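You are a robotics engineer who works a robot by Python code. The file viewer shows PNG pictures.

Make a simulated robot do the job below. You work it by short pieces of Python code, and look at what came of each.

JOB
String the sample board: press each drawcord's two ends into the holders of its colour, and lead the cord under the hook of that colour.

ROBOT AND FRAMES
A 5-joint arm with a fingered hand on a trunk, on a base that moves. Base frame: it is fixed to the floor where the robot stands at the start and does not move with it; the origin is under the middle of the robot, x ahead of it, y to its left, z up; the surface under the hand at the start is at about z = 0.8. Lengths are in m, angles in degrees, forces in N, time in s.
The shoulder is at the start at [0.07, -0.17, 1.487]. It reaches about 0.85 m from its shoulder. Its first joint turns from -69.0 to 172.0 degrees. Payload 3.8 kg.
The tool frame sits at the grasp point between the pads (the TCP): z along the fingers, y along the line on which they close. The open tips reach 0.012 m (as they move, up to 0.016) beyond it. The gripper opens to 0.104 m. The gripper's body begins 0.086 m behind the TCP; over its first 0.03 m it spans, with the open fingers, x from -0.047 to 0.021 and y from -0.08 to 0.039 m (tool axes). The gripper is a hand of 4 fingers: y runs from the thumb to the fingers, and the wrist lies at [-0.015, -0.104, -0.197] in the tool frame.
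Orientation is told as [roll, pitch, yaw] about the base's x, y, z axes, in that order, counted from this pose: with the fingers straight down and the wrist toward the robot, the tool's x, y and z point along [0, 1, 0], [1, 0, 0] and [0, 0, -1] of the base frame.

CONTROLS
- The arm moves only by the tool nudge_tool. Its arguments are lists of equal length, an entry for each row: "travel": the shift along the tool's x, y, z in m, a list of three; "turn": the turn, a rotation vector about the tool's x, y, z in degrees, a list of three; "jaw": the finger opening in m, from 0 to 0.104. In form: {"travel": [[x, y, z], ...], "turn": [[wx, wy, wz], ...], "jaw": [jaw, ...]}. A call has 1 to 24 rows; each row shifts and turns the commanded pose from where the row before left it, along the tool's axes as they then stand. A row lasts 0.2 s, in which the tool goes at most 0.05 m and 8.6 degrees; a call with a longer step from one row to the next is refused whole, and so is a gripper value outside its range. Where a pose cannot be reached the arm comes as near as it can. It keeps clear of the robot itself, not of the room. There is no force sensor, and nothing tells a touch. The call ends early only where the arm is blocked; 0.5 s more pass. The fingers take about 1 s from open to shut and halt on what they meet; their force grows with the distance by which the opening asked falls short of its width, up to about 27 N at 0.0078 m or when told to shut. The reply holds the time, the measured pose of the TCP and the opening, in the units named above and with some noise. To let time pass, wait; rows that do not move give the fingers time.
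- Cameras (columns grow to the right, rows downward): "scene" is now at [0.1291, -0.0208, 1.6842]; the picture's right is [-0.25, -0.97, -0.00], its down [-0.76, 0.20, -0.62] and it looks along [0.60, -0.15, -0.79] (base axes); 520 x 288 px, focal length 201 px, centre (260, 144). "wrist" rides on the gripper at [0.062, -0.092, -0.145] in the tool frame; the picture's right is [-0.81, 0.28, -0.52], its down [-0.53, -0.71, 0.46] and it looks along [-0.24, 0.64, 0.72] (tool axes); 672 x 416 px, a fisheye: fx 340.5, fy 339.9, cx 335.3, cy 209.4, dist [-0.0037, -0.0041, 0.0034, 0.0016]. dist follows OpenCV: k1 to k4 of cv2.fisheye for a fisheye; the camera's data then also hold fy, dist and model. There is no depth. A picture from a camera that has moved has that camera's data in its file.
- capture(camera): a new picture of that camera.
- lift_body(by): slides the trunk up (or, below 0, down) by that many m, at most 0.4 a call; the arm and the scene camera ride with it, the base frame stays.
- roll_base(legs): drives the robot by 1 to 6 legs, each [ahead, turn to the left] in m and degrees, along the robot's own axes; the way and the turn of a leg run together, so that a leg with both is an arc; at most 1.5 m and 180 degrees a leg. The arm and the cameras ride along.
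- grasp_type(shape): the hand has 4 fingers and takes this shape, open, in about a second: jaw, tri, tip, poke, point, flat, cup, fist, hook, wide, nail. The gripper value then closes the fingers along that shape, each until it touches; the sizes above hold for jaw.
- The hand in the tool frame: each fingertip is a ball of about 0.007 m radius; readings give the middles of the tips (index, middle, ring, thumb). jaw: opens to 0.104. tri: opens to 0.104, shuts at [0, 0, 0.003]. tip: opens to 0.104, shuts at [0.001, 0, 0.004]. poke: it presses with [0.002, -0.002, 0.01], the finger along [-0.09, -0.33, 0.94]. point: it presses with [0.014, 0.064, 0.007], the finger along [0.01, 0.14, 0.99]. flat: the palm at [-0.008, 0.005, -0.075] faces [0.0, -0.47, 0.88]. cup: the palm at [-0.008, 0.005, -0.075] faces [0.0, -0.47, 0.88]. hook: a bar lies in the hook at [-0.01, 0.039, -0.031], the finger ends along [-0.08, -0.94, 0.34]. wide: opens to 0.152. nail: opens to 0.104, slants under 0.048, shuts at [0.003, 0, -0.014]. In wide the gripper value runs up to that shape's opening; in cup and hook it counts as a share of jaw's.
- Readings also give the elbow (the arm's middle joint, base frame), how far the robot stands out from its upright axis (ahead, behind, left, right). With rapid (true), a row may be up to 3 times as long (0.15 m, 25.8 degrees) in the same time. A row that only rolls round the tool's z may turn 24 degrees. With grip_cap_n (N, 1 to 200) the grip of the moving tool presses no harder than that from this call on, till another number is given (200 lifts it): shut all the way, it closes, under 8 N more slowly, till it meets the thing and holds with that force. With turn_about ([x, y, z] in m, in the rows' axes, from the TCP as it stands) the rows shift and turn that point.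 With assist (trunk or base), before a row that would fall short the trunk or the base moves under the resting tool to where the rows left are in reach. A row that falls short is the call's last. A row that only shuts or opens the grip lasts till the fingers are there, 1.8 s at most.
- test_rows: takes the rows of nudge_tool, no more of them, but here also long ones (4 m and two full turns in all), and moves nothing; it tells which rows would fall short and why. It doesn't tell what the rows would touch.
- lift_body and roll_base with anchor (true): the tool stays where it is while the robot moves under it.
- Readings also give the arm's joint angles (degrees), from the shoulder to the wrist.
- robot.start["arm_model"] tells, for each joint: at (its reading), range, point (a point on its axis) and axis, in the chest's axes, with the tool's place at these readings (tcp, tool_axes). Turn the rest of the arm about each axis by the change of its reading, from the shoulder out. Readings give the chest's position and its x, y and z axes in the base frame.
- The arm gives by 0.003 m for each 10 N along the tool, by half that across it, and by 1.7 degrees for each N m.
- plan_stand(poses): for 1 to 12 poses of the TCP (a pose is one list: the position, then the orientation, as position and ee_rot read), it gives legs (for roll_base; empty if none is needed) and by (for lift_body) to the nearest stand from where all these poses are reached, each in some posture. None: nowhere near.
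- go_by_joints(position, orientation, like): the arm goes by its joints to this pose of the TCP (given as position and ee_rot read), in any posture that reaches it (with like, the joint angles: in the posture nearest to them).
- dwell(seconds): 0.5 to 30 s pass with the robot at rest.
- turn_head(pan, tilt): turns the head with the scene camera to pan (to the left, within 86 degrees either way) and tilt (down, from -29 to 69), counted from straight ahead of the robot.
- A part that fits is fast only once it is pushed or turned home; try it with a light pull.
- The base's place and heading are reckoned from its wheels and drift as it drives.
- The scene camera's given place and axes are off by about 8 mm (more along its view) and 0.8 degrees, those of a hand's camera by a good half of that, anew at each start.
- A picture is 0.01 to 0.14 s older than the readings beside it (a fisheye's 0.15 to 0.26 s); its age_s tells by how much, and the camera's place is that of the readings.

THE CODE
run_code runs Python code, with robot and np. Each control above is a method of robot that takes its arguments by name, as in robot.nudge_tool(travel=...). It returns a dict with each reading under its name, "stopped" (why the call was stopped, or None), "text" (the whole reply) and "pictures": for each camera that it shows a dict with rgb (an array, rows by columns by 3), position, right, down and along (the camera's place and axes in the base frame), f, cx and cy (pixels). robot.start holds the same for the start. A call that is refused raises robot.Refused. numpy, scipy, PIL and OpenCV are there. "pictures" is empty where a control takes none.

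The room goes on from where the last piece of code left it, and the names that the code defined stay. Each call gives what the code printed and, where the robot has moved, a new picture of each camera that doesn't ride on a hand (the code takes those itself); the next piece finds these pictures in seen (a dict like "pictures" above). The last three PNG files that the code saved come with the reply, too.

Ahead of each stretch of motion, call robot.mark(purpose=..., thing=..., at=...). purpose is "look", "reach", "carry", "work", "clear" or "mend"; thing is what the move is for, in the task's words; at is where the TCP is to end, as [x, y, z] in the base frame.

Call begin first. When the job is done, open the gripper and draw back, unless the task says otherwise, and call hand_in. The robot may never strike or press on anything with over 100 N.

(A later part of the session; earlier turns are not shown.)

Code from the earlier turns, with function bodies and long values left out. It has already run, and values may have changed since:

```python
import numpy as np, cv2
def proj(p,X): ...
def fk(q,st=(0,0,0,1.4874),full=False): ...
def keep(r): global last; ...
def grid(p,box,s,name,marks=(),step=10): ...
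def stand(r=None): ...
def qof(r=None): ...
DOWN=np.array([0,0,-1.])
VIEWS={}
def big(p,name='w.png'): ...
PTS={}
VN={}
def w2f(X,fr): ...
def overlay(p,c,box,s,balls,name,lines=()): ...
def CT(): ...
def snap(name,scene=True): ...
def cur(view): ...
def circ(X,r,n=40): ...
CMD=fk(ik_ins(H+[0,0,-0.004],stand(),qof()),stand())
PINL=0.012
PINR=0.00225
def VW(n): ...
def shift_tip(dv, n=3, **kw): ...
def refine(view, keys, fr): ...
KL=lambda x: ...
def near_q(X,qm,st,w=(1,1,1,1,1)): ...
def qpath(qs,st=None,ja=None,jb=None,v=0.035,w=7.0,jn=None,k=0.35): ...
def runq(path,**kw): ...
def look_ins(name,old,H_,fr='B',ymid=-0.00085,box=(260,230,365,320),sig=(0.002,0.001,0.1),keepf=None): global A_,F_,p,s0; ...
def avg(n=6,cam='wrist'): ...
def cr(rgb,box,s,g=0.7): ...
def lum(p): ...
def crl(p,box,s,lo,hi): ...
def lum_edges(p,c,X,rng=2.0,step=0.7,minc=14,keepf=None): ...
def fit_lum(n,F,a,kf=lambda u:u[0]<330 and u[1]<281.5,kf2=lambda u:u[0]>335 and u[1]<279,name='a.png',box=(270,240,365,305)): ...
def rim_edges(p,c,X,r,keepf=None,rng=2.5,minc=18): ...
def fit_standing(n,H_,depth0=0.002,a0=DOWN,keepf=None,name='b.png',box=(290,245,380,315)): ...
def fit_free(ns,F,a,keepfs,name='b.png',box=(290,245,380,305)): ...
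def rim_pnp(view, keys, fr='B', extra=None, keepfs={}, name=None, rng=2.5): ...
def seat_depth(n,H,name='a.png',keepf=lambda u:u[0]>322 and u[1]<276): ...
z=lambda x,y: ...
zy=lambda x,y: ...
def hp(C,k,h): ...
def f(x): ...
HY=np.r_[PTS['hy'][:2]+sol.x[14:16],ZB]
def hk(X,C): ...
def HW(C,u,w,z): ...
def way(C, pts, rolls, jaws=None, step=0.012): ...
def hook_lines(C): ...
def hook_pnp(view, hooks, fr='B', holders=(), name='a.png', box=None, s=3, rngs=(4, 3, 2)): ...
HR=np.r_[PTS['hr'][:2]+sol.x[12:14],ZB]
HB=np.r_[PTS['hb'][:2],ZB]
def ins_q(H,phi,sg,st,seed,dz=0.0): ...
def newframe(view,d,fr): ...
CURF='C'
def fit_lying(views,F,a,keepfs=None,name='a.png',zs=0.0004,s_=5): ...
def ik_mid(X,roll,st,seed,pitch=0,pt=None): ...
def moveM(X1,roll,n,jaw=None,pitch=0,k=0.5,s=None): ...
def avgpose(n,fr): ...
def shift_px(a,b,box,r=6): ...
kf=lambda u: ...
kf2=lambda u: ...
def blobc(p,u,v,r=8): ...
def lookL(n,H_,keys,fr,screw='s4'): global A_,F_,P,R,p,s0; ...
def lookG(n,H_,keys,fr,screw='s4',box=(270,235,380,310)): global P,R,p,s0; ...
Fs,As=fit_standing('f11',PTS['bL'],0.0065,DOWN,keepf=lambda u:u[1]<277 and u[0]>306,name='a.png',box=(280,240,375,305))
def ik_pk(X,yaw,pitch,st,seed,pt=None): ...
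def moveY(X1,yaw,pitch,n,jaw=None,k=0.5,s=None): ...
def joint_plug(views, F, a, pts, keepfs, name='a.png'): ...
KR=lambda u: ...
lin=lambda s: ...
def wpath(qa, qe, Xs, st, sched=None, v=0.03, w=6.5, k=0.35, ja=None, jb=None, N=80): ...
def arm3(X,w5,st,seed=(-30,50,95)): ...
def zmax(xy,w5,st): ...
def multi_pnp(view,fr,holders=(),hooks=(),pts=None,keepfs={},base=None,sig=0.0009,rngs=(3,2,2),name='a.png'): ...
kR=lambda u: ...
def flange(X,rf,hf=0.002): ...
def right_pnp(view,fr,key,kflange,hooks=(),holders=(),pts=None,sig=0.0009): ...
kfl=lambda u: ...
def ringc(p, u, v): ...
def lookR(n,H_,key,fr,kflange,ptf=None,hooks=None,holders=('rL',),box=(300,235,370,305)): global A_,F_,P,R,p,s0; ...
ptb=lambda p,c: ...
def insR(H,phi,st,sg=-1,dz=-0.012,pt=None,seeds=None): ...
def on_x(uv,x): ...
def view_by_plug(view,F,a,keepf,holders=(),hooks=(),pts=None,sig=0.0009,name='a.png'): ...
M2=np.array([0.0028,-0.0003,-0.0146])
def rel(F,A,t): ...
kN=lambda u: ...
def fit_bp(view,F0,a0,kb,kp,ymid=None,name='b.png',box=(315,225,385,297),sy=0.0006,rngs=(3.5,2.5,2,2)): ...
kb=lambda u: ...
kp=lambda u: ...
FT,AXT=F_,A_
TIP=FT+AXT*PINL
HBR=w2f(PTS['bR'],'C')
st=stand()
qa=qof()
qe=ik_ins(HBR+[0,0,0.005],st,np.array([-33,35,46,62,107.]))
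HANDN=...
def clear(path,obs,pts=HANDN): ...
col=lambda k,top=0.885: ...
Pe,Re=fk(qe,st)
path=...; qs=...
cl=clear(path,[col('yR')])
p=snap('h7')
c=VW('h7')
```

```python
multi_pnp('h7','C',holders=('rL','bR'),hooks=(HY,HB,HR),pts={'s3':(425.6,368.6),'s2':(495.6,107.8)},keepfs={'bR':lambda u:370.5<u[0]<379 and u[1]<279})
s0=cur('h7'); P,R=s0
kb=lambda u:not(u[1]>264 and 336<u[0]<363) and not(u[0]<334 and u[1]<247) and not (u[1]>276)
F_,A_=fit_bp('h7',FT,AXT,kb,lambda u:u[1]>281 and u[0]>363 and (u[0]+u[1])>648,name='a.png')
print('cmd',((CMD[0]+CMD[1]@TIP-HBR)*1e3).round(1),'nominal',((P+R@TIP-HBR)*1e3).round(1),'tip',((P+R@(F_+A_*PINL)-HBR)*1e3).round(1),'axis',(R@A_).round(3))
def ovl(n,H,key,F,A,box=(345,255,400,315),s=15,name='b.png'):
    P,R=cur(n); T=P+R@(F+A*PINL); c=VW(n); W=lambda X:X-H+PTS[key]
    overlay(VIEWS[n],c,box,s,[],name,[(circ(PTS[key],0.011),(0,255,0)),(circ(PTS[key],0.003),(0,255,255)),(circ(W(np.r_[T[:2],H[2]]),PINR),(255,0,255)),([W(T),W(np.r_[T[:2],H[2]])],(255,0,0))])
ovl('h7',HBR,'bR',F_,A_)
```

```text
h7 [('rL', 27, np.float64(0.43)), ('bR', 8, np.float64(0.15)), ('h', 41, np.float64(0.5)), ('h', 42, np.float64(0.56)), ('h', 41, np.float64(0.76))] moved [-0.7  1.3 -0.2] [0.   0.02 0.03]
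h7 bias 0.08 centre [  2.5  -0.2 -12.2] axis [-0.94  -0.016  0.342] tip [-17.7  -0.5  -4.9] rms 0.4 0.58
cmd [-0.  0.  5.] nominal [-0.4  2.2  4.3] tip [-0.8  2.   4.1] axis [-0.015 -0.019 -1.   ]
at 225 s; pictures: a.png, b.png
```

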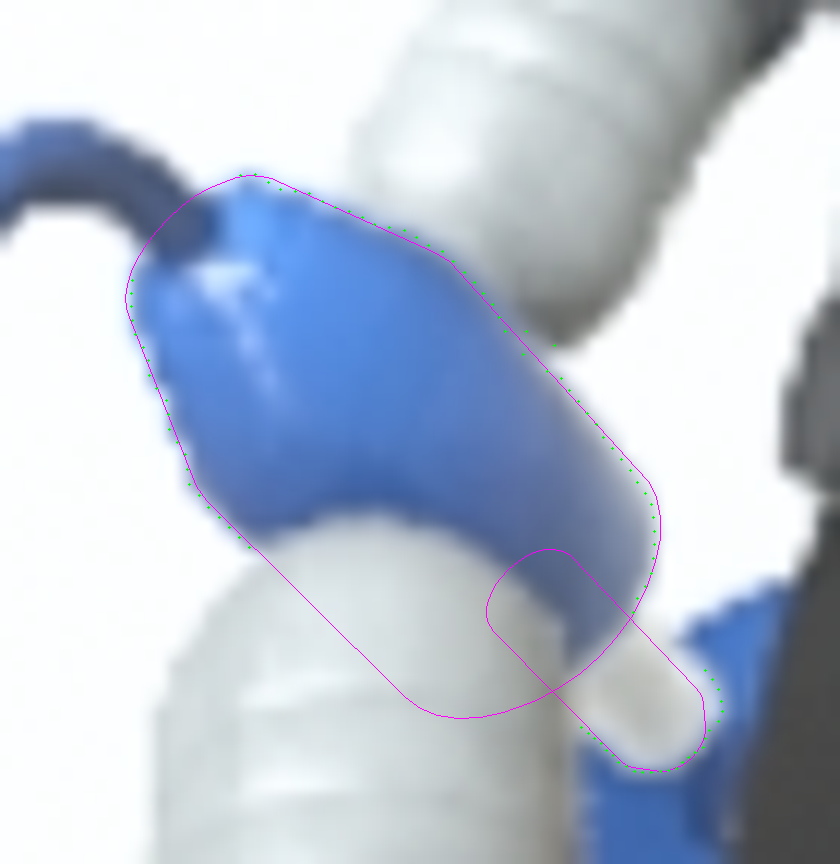

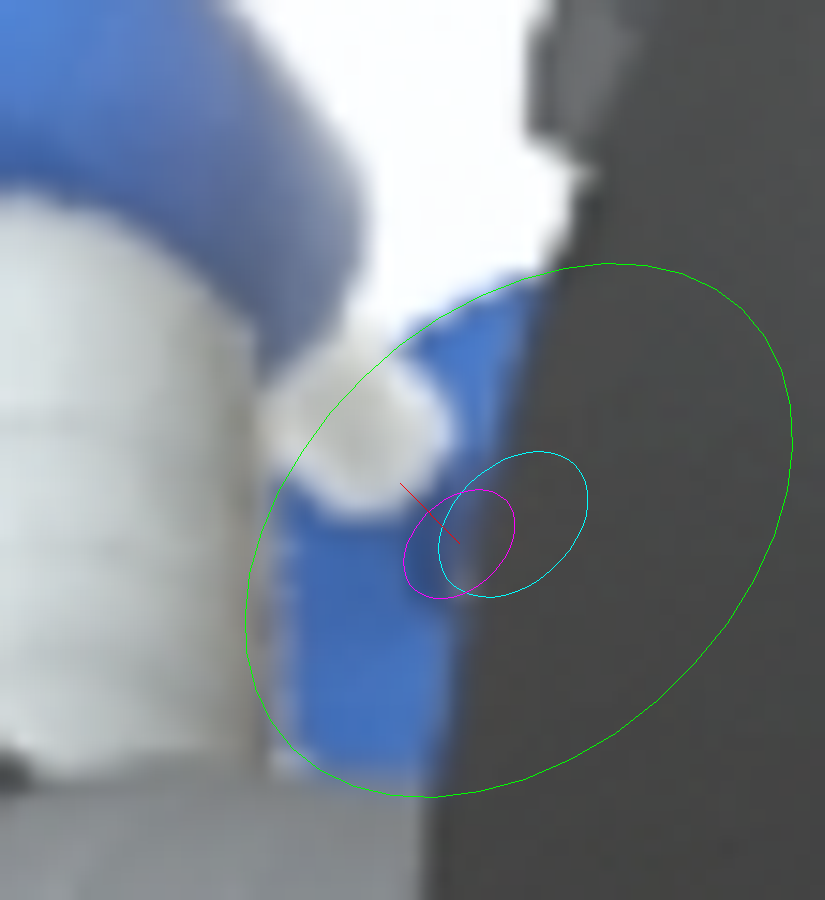

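```python
robot.mark(purpose='work',thing='blue drawcord, right end: press into its holder',at=[round(float(x),3) for x in Pe+[0.0006,-0.002,-0.017]])
r=shift_tip(np.array([[0.0004,-0.0013,-0.0012],[0.0006,-0.002,-0.003],[0.0006,-0.002,-0.0052]]))
def lookN(n,H,key,pts,kfs,holders,hooks,kp=None,name='a.png'):
    global p,s0,P,R,F_,A_
    p=snap(n); avgpose(n,CURF); d=pts(p,VW(n)) if callable(pts) else pts
    multi_pnp(n,CURF,holders=holders,hooks=hooks,pts=d,keepfs=kfs); s0=cur(n); P,R=s0
    F_,A_=fit_bp(n,FT,AXT,kb,kp,name=name); rel(F_,A_,p['tips'])
    print('cmd',((CMD[0]+CMD[1]@TIP-H)*1e3).round(1),'nominal',((P+R@TIP-H)*1e3).round(1),'tip',((P+R@(F_+A_*PINL)-H)*1e3).round(1),'axis',(R@A_).round(3),last['chest axes'][2])
def tr(a,b,uv,r=9,R_=14):
    u,v=int(round(uv[0])),int(round(uv[1])); d,m=shift_px(a,b,(u-r,v-r,u+r,v+r),R_); return (uv[0]+d[0],uv[1]+d[1])
S3={'h7':{'s3':(425.6,368.6),'s2':(495.6,107.8)}}
def ptsf(prev,n):
    def f(p,c):
        S3[n]={k:tr(prev,n,uv) for k,uv in S3[prev].items()}; print(S3[n]); return S3[n]
    return f
lookN('h8',HBR,'bR',ptsf('h7','h8'),{'bR':lambda u:370.5<u[0]<379 and u[1]<274},('rL','bR'),(HY,HB,HR))
ovl('h8',HBR,'bR',F_,A_)
```

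```text
t 225.8 P [0.5296, -0.4203, 0.844] e [69.1, 0.1, 5.8] w 0.0096 q [-31.6, 33.5, 46.8, 60.7, 106.5] base [0.0902, -0.3044, 47.0] h 1.4092 stopped None
h8 reading - camera-derived TCP (mm) [ 1.4362 -0.1172  0.2931] deg [ 0.0104  0.0232 -0.0644]
{'s3': (np.float64(419.6), np.float64(367.6)), 's2': (np.float64(488.725), np.float64(104.8))}
h8 [('rL', 27, np.float64(0.49)), ('bR', 8, np.float64(0.23)), ('h', 41, np.float64(0.54)), ('h', 40, np.float64(0.32)), ('h', 39, np.float64(0.78))] moved [ 0.1  1.7 -0.2] [-0.05  0.01  0.03]
h8 bias 0.16 centre [  2.6  -0.5 -12.5] axis [-0.928 -0.006  0.372] tip [-17.4  -0.6  -4.5] rms 0.46 None
   pinch behind face 10.1  plug up -1.7  y -0.2  sep 24.8
cmd [ 0.6 -2.  -0.2] nominal [ 1.4  1.  -0.7] tip [ 0.8  1.2 -0.6] axis [-0.009  0.014 -1.   ] [0.0001, -0.0002, 1.0]
at 226 s; pictures: scene, a.png, b.png
```

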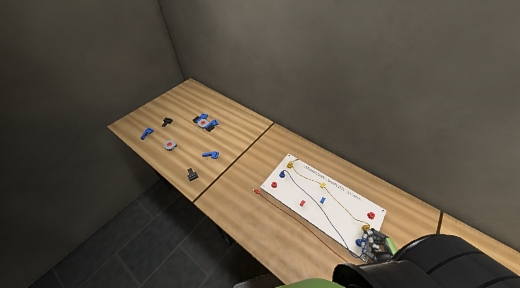

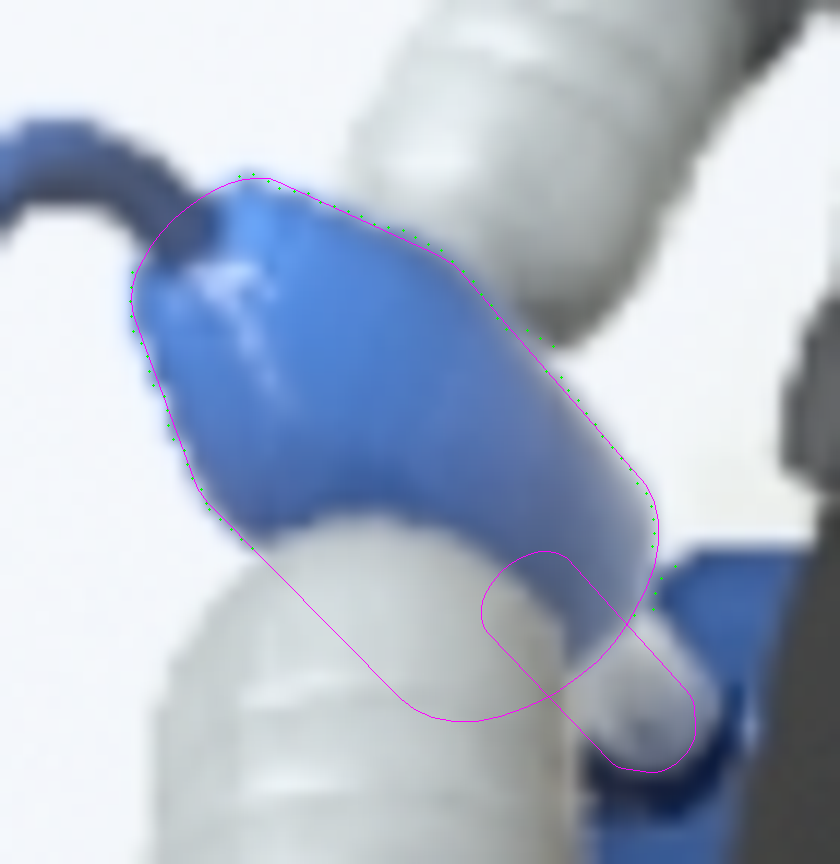

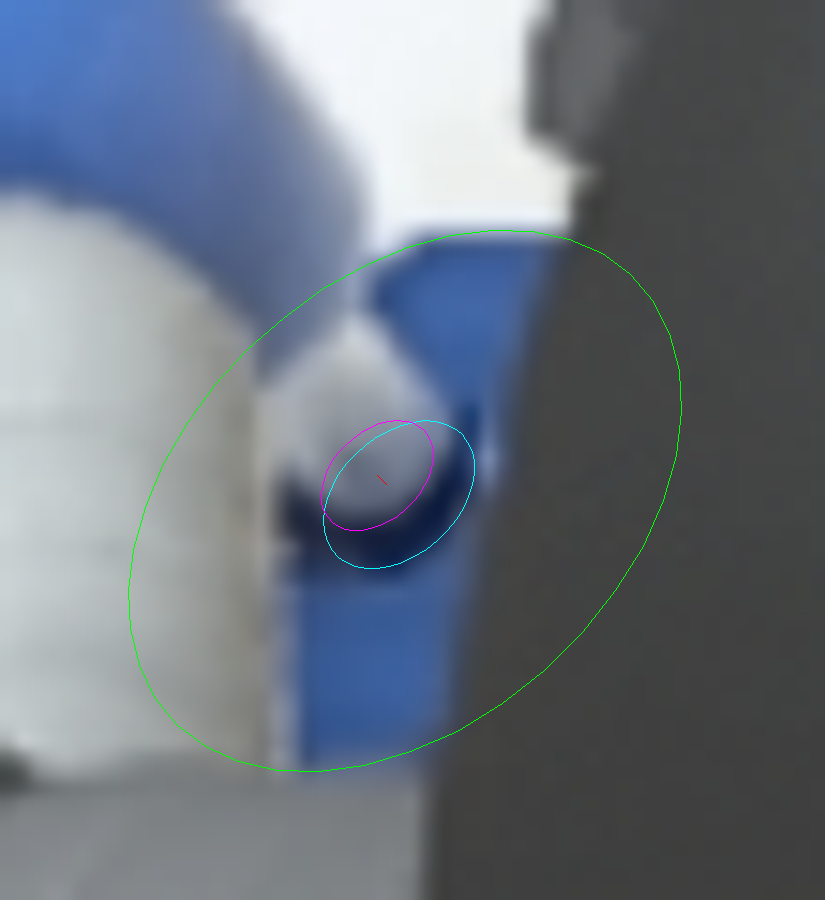

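```python
r=shift_tip(np.array([[-0.0003,-0.0003,-0.0012],[-0.0005,-0.0005,-0.0028],[-0.0005,-0.0005,-0.0045]]))
kb=lambda u:not(u[1]>264 and 336<u[0]<363) and not(u[0]<334 and u[1]<247) and not (u[1]>276) and not (u[0]>360 and u[1]>263)
lookN('h9',HBR,'bR',ptsf('h8','h9'),{'bR':lambda u:370.5<u[0]<379 and u[1]<272},('rL','bR'),(HY,HB,HR))
ovl('h9',HBR,'bR',F_,A_)
```

```text
t 226.9 P [0.5284, -0.422, 0.8396] e [69.0, -0.1, 5.1] w 0.0097 q [-30.8, 32.9, 45.1, 61.3, 106.2] base [0.0902, -0.3044, 47.0] h 1.4092 stopped None
h9 reading - camera-derived TCP (mm) [-0.5566 -0.4861 -0.3846] deg [0.0425 0.0364 0.0207]
{'s3': (np.float64(428.225), np.float64(381.6)), 's2': (np.float64(483.725), np.float64(101.8))}
h9 [('rL', 26, np.float64(0.59)), ('bR', 7, np.float64(0.35)), ('h', 41, np.float64(0.55)), ('h', 43, np.float64(0.63)), ('h', 43, np.float64(0.76))] moved [0.6 3.  0.3] [-0.08  0.05  0.06]
h9 bias -0.09 centre [  3.9  -0.4 -13.1] axis [-0.889  0.017  0.458] tip [-15.2  -0.   -3.3] rms 0.39 None
   pinch behind face 9.4  plug up -2.1  y 0.1  sep 25.1
cmd [ 0.1 -2.5 -4.7] nominal [ 1.2  0.9 -4.5] tip [ 1.1  3.2 -3. ] axis [ 0.009  0.108 -0.994] [-0.0001, -0.0001, 1.0]
at 227 s; pictures: scene, a.png, b.png
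```

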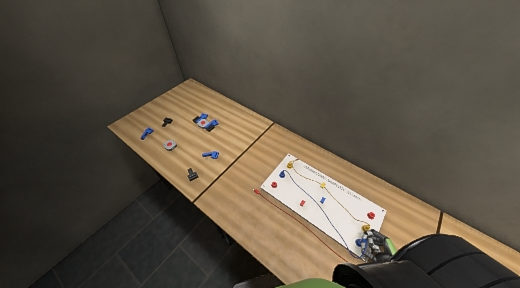

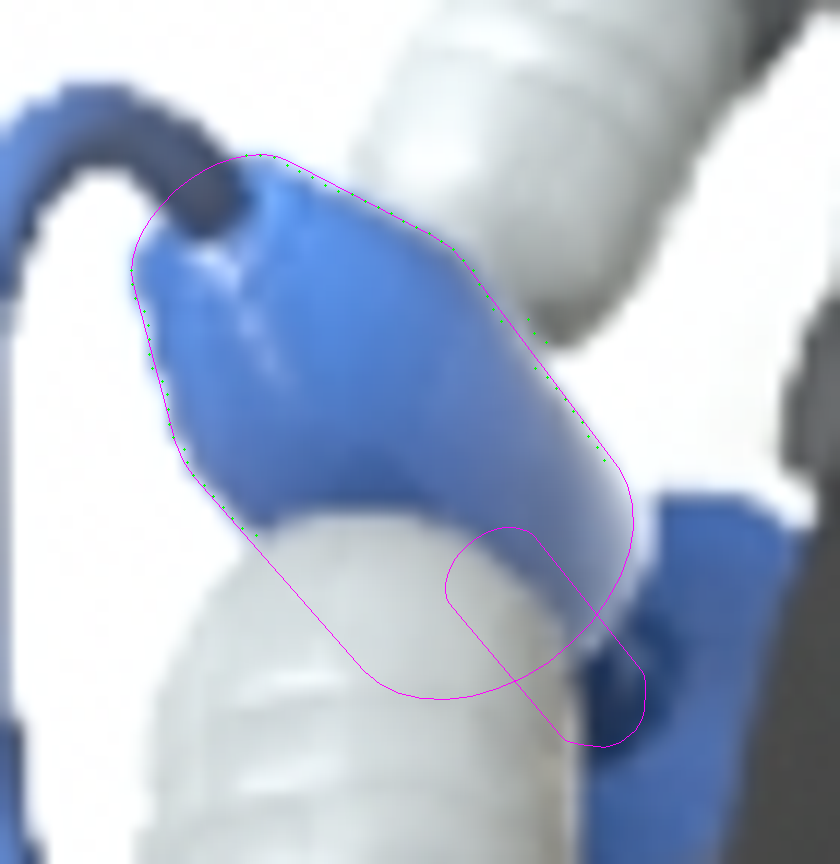

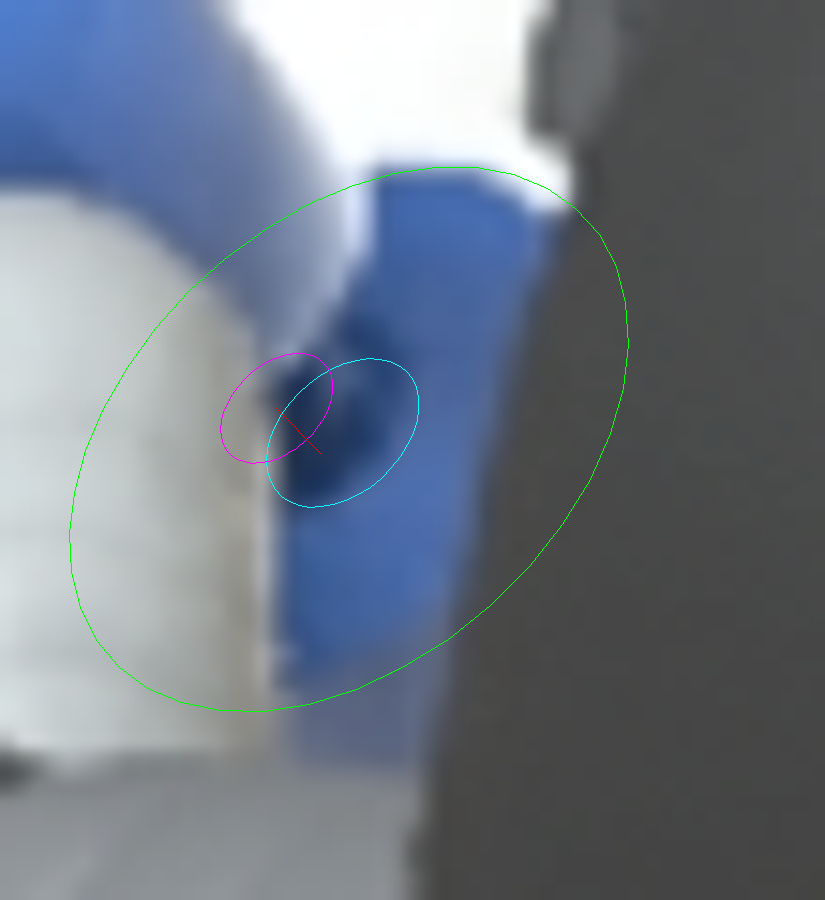

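```python
avgpose('h9','C'); c=VW('h9'); print(proj(c,PTS['s3']))
big(p,'w.png')
multi_pnp('h9','C',holders=('rL','bR'),hooks=(HY,HB,HR),pts={'s2':S3['h9']['s2']},keepfs={'bR':lambda u:370.5<u[0]<383 and u[1]<272})
P,R=cur('h9'); print('nominal',((P+R@TIP-HBR)*1e3).round(1),'tip',((P+R@(F_+A_*PINL)-HBR)*1e3).round(1),'centre',((P+R@(F_-A_*0.0095)-HBR)*1e3).round(1))
grid(p,(390,340,460,405),8,'a.png',[proj(VW('h9'),PTS['s3'])]); ovl('h9',HBR,'bR',F_,A_)
```

```text
[411.5108 362.2524]
h9 [('rL', 27, np.float64(0.68)), ('bR', 12, np.float64(0.39)), ('h', 41, np.float64(0.49)), ('h', 41, np.float64(0.31)), ('h', 36, np.float64(0.64))] moved [0.3 0.8 0.1] [0.01 0.01 0.17]
nominal [ 0.9 -1.  -4.5] tip [ 0.7  1.3 -2.9] centre [ 0.5 -1.  18.4]
at 227 s; pictures: w.png, a.png, b.png
```

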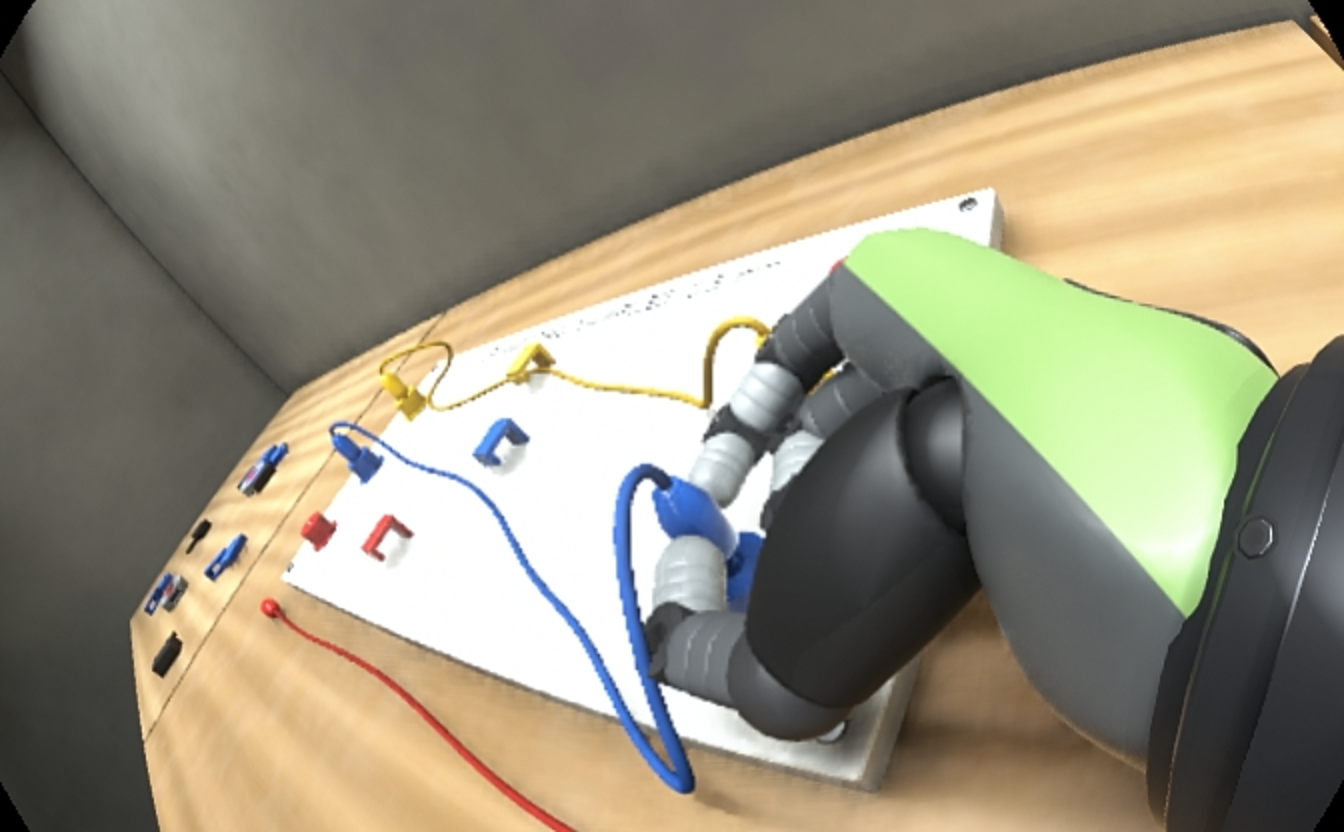

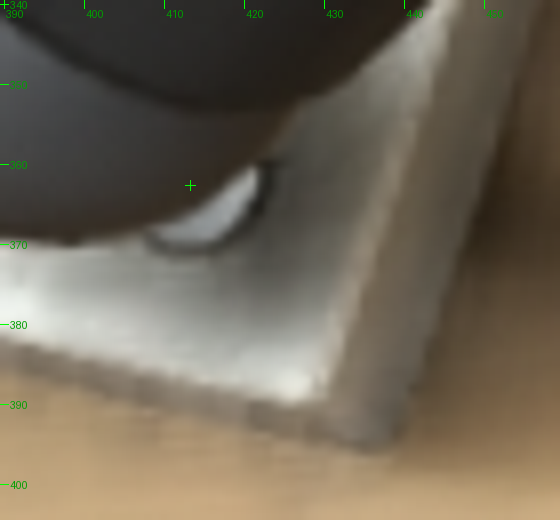

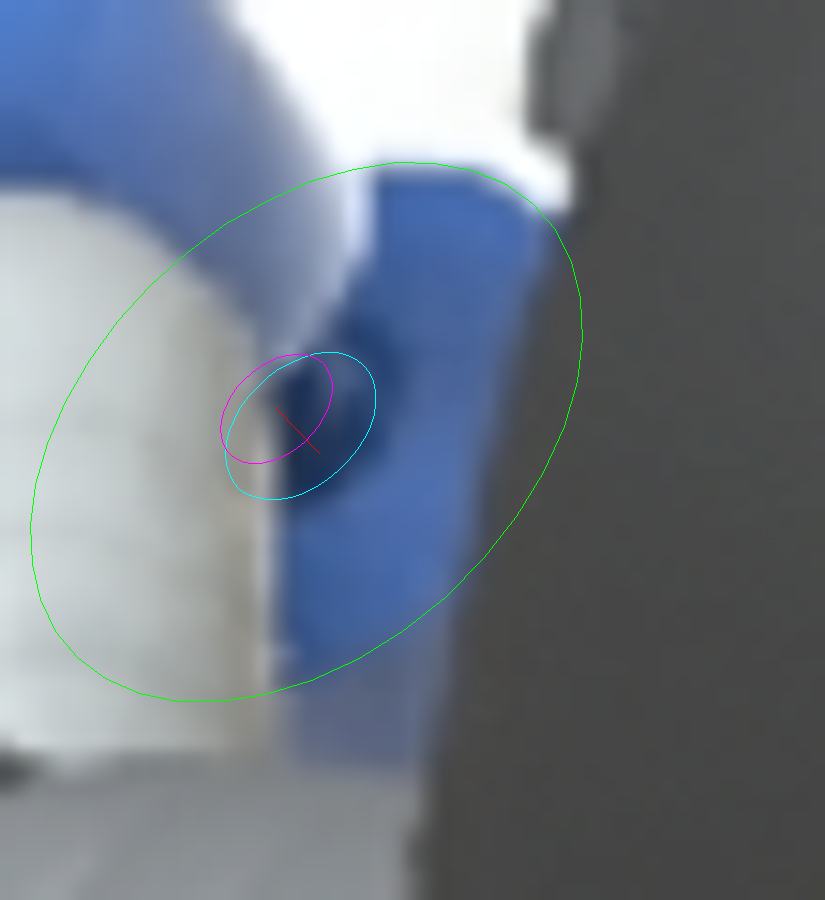

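```python
r=shift_tip(np.array([[-0.0001,0.001,-0.0005],[-0.0002,0.0016,-0.0017],[-0.0002,0.0017,-0.0032]]))
def s2f(prev,n):
    def f(p,c):
        S3[n]={'s2':tr(prev,n,S3[prev]['s2'])}; return S3[n]
    return f
lookN('h10',HBR,'bR',s2f('h9','h10'),{'bR':lambda u:370.5<u[0]<383 and u[1]<272},('rL','bR'),(HY,HB,HR))
print(p['tips'][[0,3]]*1e3); ovl('h10',HBR,'bR',F_,A_,box=(320,235,400,315),s=11)
```

```text
t 227.9 P [0.5292, -0.4197, 0.8359] e [69.1, -0.1, 4.7] w 0.0097 q [-30.2, 32.4, 44.4, 61.3, 105.8] base [0.0902, -0.3044, 47.0] h 1.4092 stopped None
h10 reading - camera-derived TCP (mm) [ 0.3243  0.7352 -0.7301] deg [0.1207 0.0442 0.0101]
h10 [('rL', 26, np.float64(0.49)), ('bR', 15, np.float64(0.78)), ('h', 40, np.float64(0.27)), ('h', 47, np.float64(0.48)), ('h', 33, np.float64(0.27))] moved [0.1 0.2 0.4] [ 0.01 -0.07  0.19]
h10 bias -0.0 centre [  4.6  -0.3 -13.7] axis [-0.89   0.047  0.453] tip [-14.6   0.7  -4. ] rms 0.37 None
   pinch behind face 8.7  plug up -1.5  y 0.1  sep 22.7
cmd [-0.1 -0.8 -7.9] nominal [ 0.9  0.2 -7.3] tip [ 1.5  2.  -4.9] axis [ 0.041  0.108 -0.993] [0.0, -0.0001, 1.0]
[[  2.9  11.  -14.1]
 [  3.4 -11.7 -15.3]]
at 228 s; pictures: scene, a.png, b.png
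```

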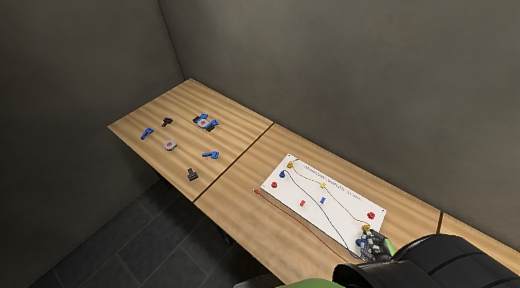

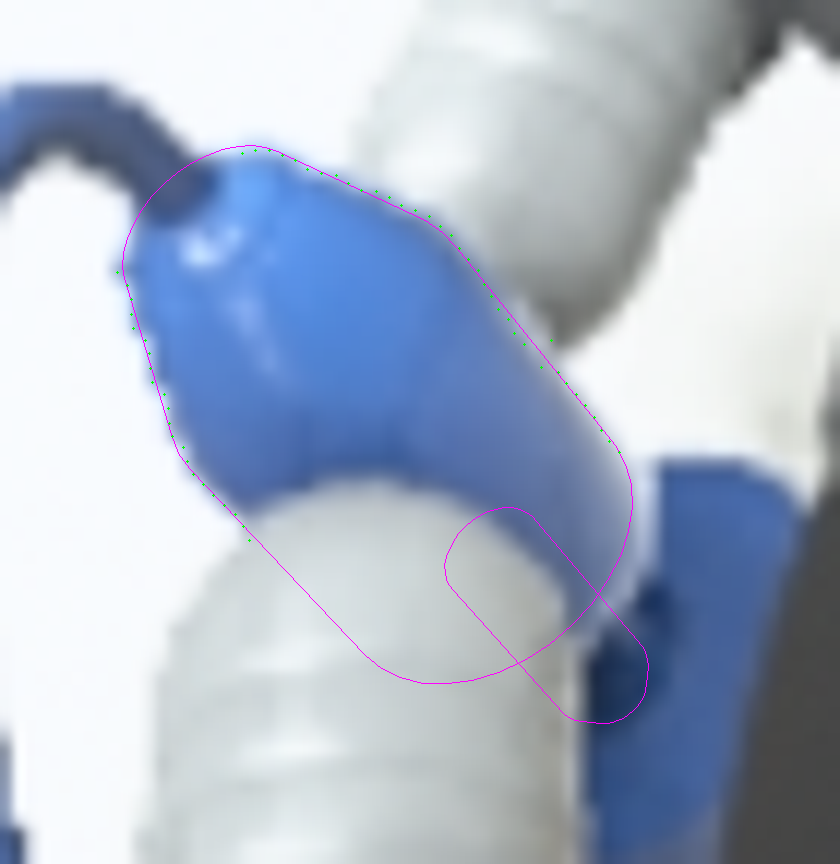

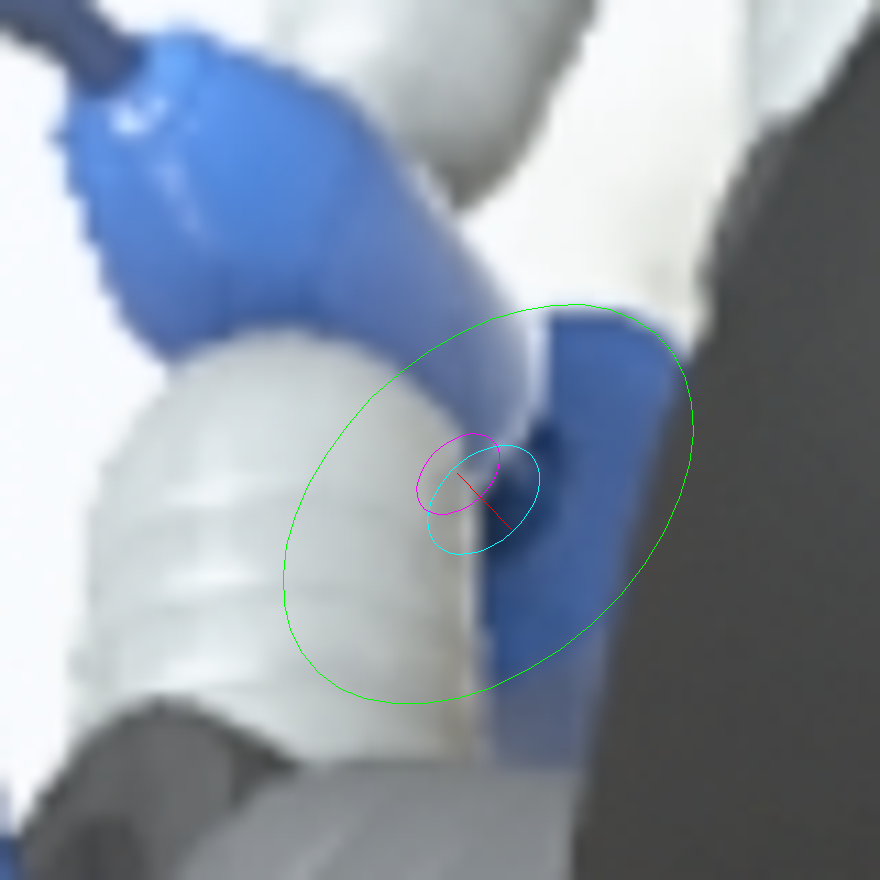

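```python
kb2=lambda u:not(u[1]>261 and 334<u[0]<363) and not(u[0]<334 and u[1]<243) and not (u[1]>274)
for n,d0,nm in (('h9',0.003,'a.png'),('h10',0.004,'b.png')):
    F,a=fit_standing(n,PTS['bR'],d0,DOWN,keepf=kb2,name=nm,box=(315,225,390,297))
    P,R=cur(n); t=VIEWS[n]['tips']; m=P+R@(t[0]+t[3])/2; Fc=w2f(F,'C'); print('  pinch-hole',((m-HBR)*1e3).round(1),'centre-hole',((Fc-a*0.0095-HBR)*1e3).round(1),t[[0,3]]*1e3)
```

```text
offset,depth mm [-0.3 -0.   4.6] axis [-0.082  0.008 -0.997] lean 4.7 rms 0.44
  pinch-hole [ 0.7 -3.1 18.1] centre-hole [ 1.1 -0.2 16.8] [[  3.2  12.1 -14.2]
 [  2.5 -13.  -15.6]]
offset,depth mm [-0.2 -0.3  6.4] axis [-0.064 -0.022 -0.998] lean 3.9 rms 0.46
  pinch-hole [ 0.7 -1.7 15.5] centre-hole [ 0.8 -0.  15.1] [[  2.9  11.  -14.1]
 [  3.4 -11.7 -15.3]]
at 228 s; pictures: a.png, b.png
```

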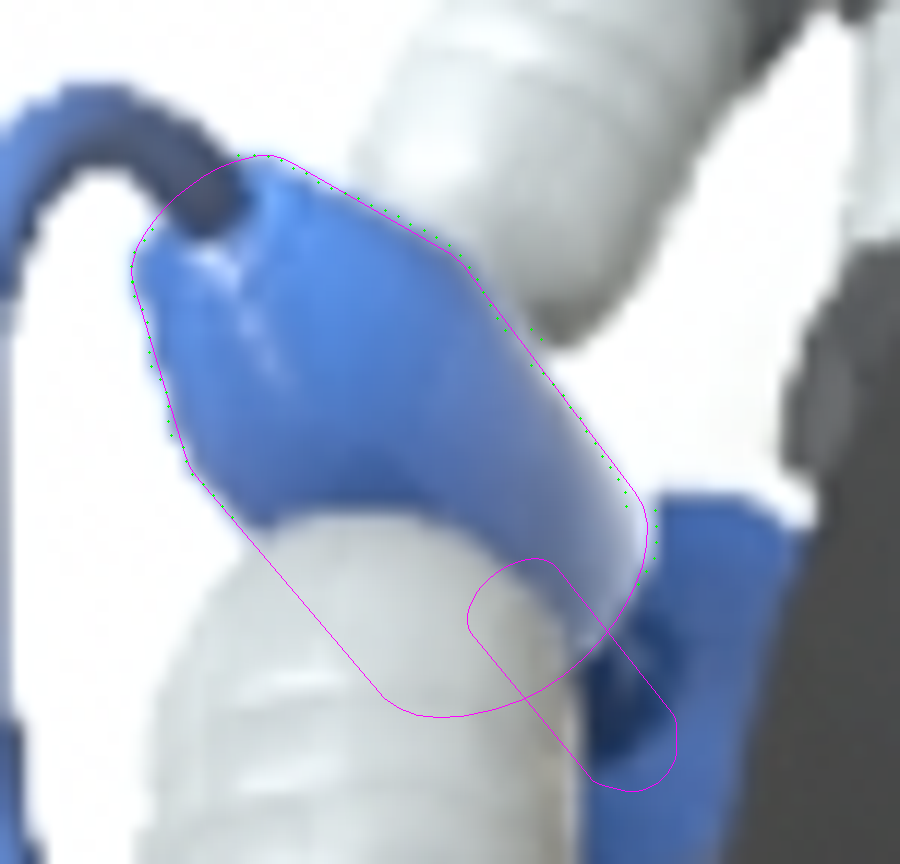

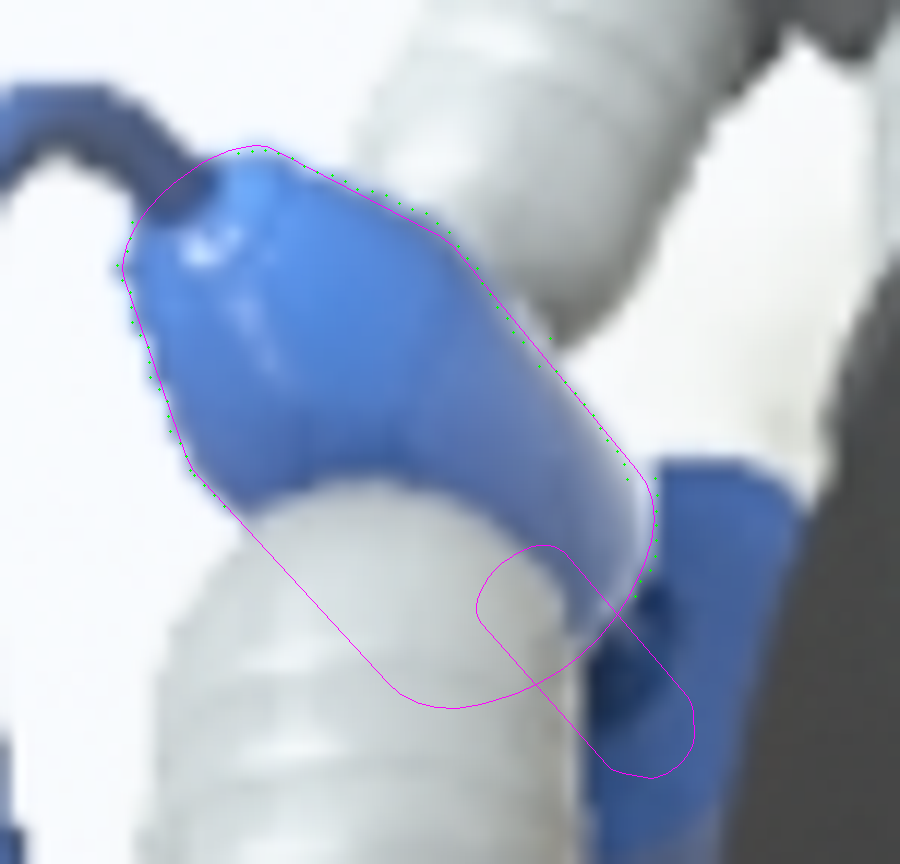

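```python
r=shift_tip(np.array([[-0.0003,0.0004,-0.001],[-0.0006,0.0007,-0.003],[-0.0007,0.0008,-0.0055],[-0.0007,0.0008,-0.0075]]),grip_cap_n=14)
def lookS(n,prev,key,H,d0,kfs,holders=('rL','bR'),keepf=None):
    global p,s0,P,R,Fs,As
    p=snap(n); avgpose(n,CURF); d=s2f(prev,n)(p,None)
    multi_pnp(n,CURF,holders=holders,hooks=(HY,HB,HR),pts=d,keepfs=kfs); s0=cur(n); P,R=s0
    Fs,As=fit_standing(n,PTS[key],d0,DOWN,keepf=keepf or kb2,name='b.png',box=(315,220,395,300))
    t=p['tips']; m=P+R@(t[0]+t[3])/2; print('  pinch-hole',((m-H)*1e3).round(1),'cmd tip',((CMD[0]+CMD[1]@TIP-H)*1e3).round(1),'nominal',((P+R@TIP-H)*1e3).round(1),(t[[0,3]]*1e3).tolist(),last['chest axes'][2])
lookS('h11','h10','bR',HBR,0.011,{'bR':lambda u:370.5<u[0]<383 and u[1]<268}); big(p,'w.png')
```

```text
t 228.9 P [0.5287, -0.4195, 0.8338] e [68.4, -1.1, 3.8] w 0.0092 q [-28.6, 31.6, 41.9, 62.1, 104.6] base [0.0902, -0.3044, 46.9] h 1.4076 stopped None
h11 reading - camera-derived TCP (mm) [ 0.6133 -0.7094  2.0783] deg [ 0.0845  0.0112 -0.0028]
h11 [('rL', 11, np.float64(0.56)), ('bR', 14, np.float64(0.38)), ('h', 37, np.float64(0.84)), ('h', 28, np.float64(0.81)), ('h', 21, np.float64(0.48))] moved [ 2.6  2.4 -0.3] [-0.09 -0.02  0.04]
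offset,depth mm [0.1 0.1 9.4] axis [-0.093 -0.127 -0.988] lean 9.1 rms 0.49
  pinch-hole [ 2.1  2.2 11.2] cmd tip [ -0.8   0.  -15.4] nominal [  2.6   3.  -13.7] [[6.2, 11.4, -13.299999999999999], [4.4, -11.700000000000001, -16.2]] [-0.0029, 0.0006, 1.0]
at 229 s; pictures: scene, b.png, w.png
```

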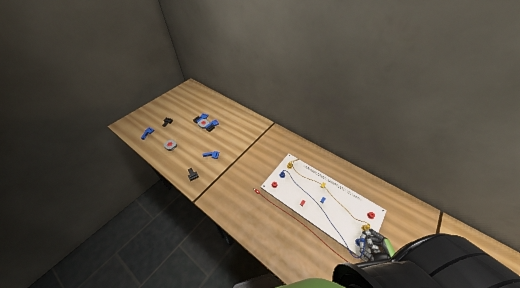

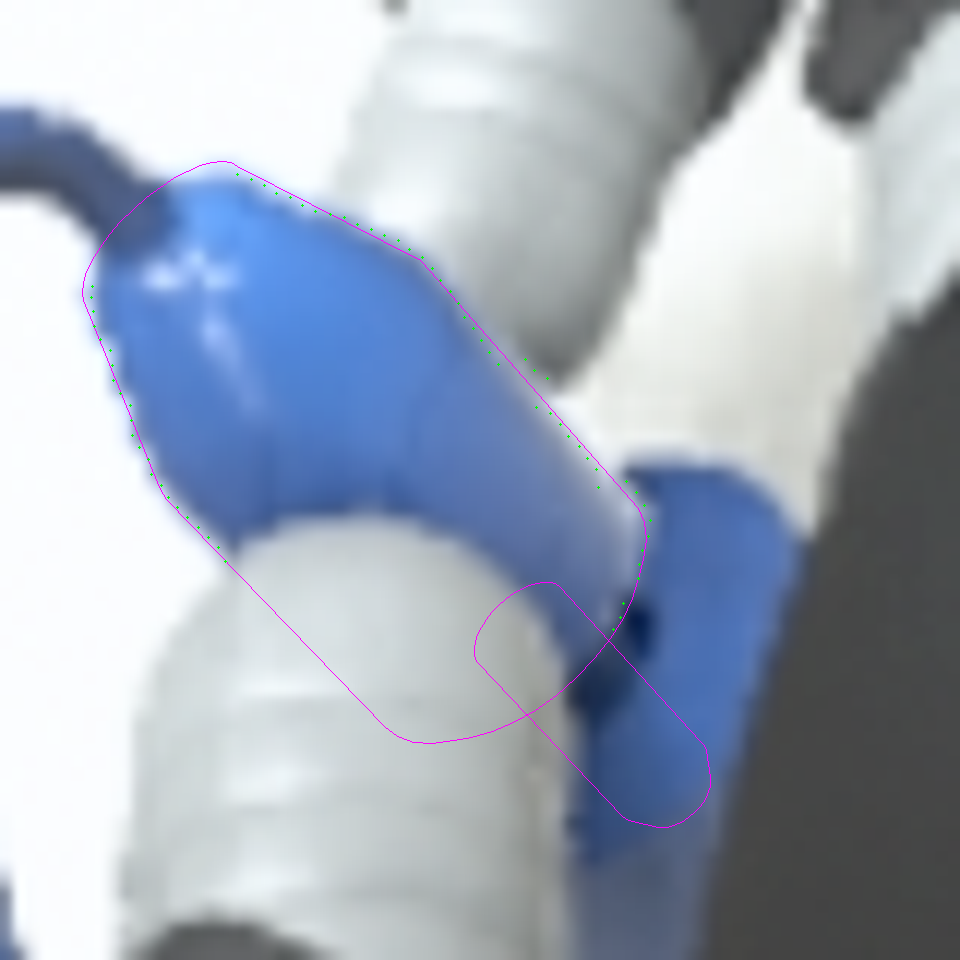

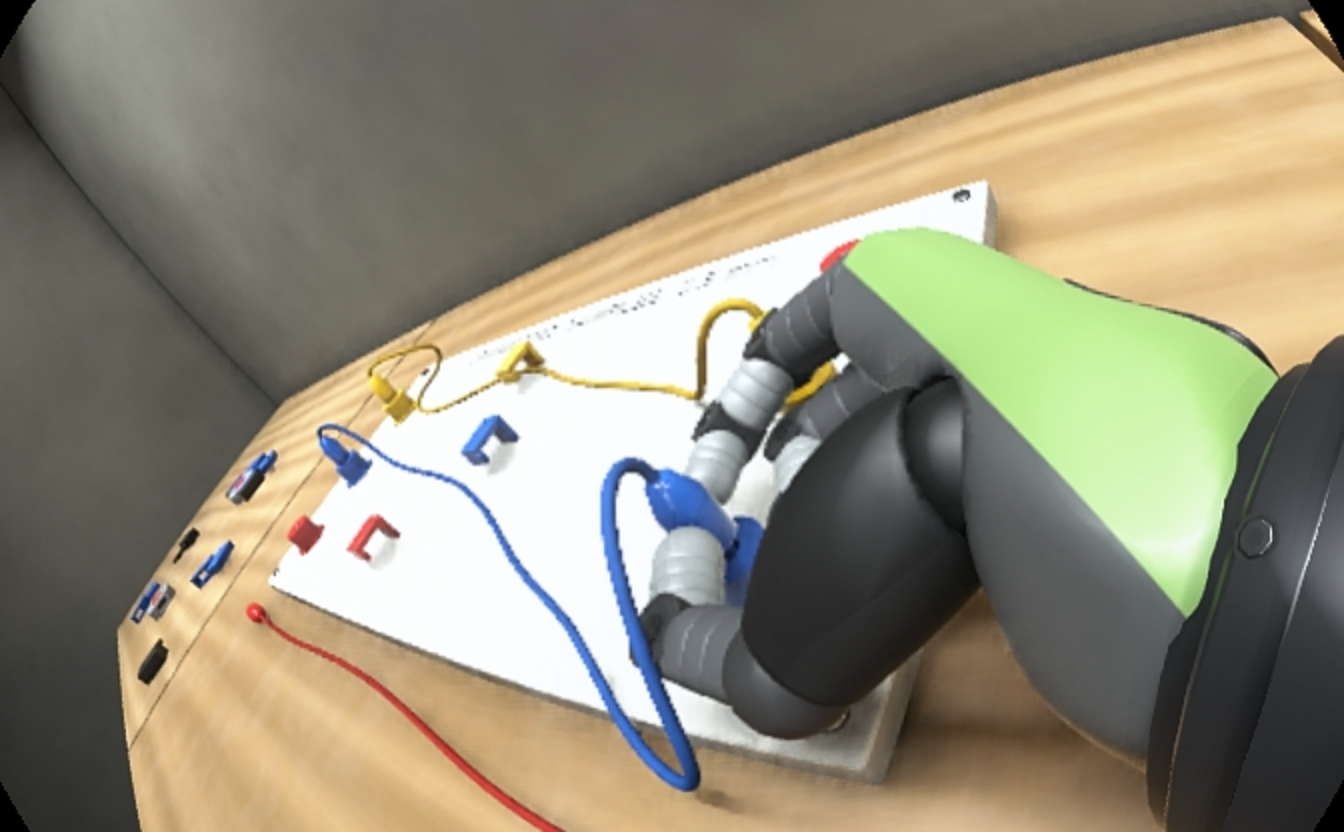

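```python
n='h11'; VN[n]=np.zeros(6); print(p['Pr'],p['Pc'],fk(qof(),stand())[0],CMD[0])
m=(p['Pr']+p['Pc'])/2; VN[n]=np.r_[0,0,0,m-p['Pc']]
multi_pnp(n,CURF,holders=('rL','bR'),hooks=(HY,HB,HR),pts=S3[n],keepfs={'bR':lambda u:370.5<u[0]<383 and u[1]<268},sig=0.0013,rngs=(5,3,2,2))
c=VW(n); overlay(p,c,(130,150,400,320),4,[],'a.png',sum([hook_lines(C) for C in (HY,HB,HR)],[])+[(circ(PTS[k],0.011),(0,255,0)) for k in ('rL','bL','yL','bR')])
Fs,As=fit_standing(n,PTS['bR'],0.009,DOWN,keepf=kb2,name='b.png',box=(315,220,395,300)); P,R=cur(n)
t=p['tips']; m=P+R@(t[0]+t[3])/2; print('  pinch-hole',((m-HBR)*1e3).round(1),'nominal',((P+R@TIP-HBR)*1e3).round(1)); print(p['tips'],(P+p['tips']@R.T).round(4))
```

```text
[ 0.5287 -0.4195  0.8338] [ 0.5281 -0.4188  0.8317] [ 0.5256 -0.4196  0.8304] [ 0.527  -0.4205  0.8293]
h11 [('rL', 27, np.float64(0.43)), ('bR', 14, np.float64(0.22)), ('h', 40, np.float64(0.5)), ('h', 42, np.float64(0.52)), ('h', 33, np.float64(0.29))] moved [ 0.7 -0.1 -0.5] [0.41 0.05 0.13]
offset,depth mm [-0.  -0.   8.4] axis [-0.076 -0.114 -0.991] lean 7.9 rms 0.46
  pinch-hole [ 1.   1.2 13.2] nominal [  1.5   2.2 -11.7]
[[ 0.0062  0.0114 -0.0133]
 [-0.0088 -0.0017 -0.0587]
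 [-0.0272 -0.0032 -0.0658]
 [ 0.0044 -0.0117 -0.0162]] [[ 0.5406 -0.4276  0.8438]
 [ 0.5307 -0.4762  0.8461]
 [ 0.5304 -0.4895  0.8315]
 [ 0.5178 -0.4326  0.8428]]
at 229 s; pictures: a.png, b.png
```

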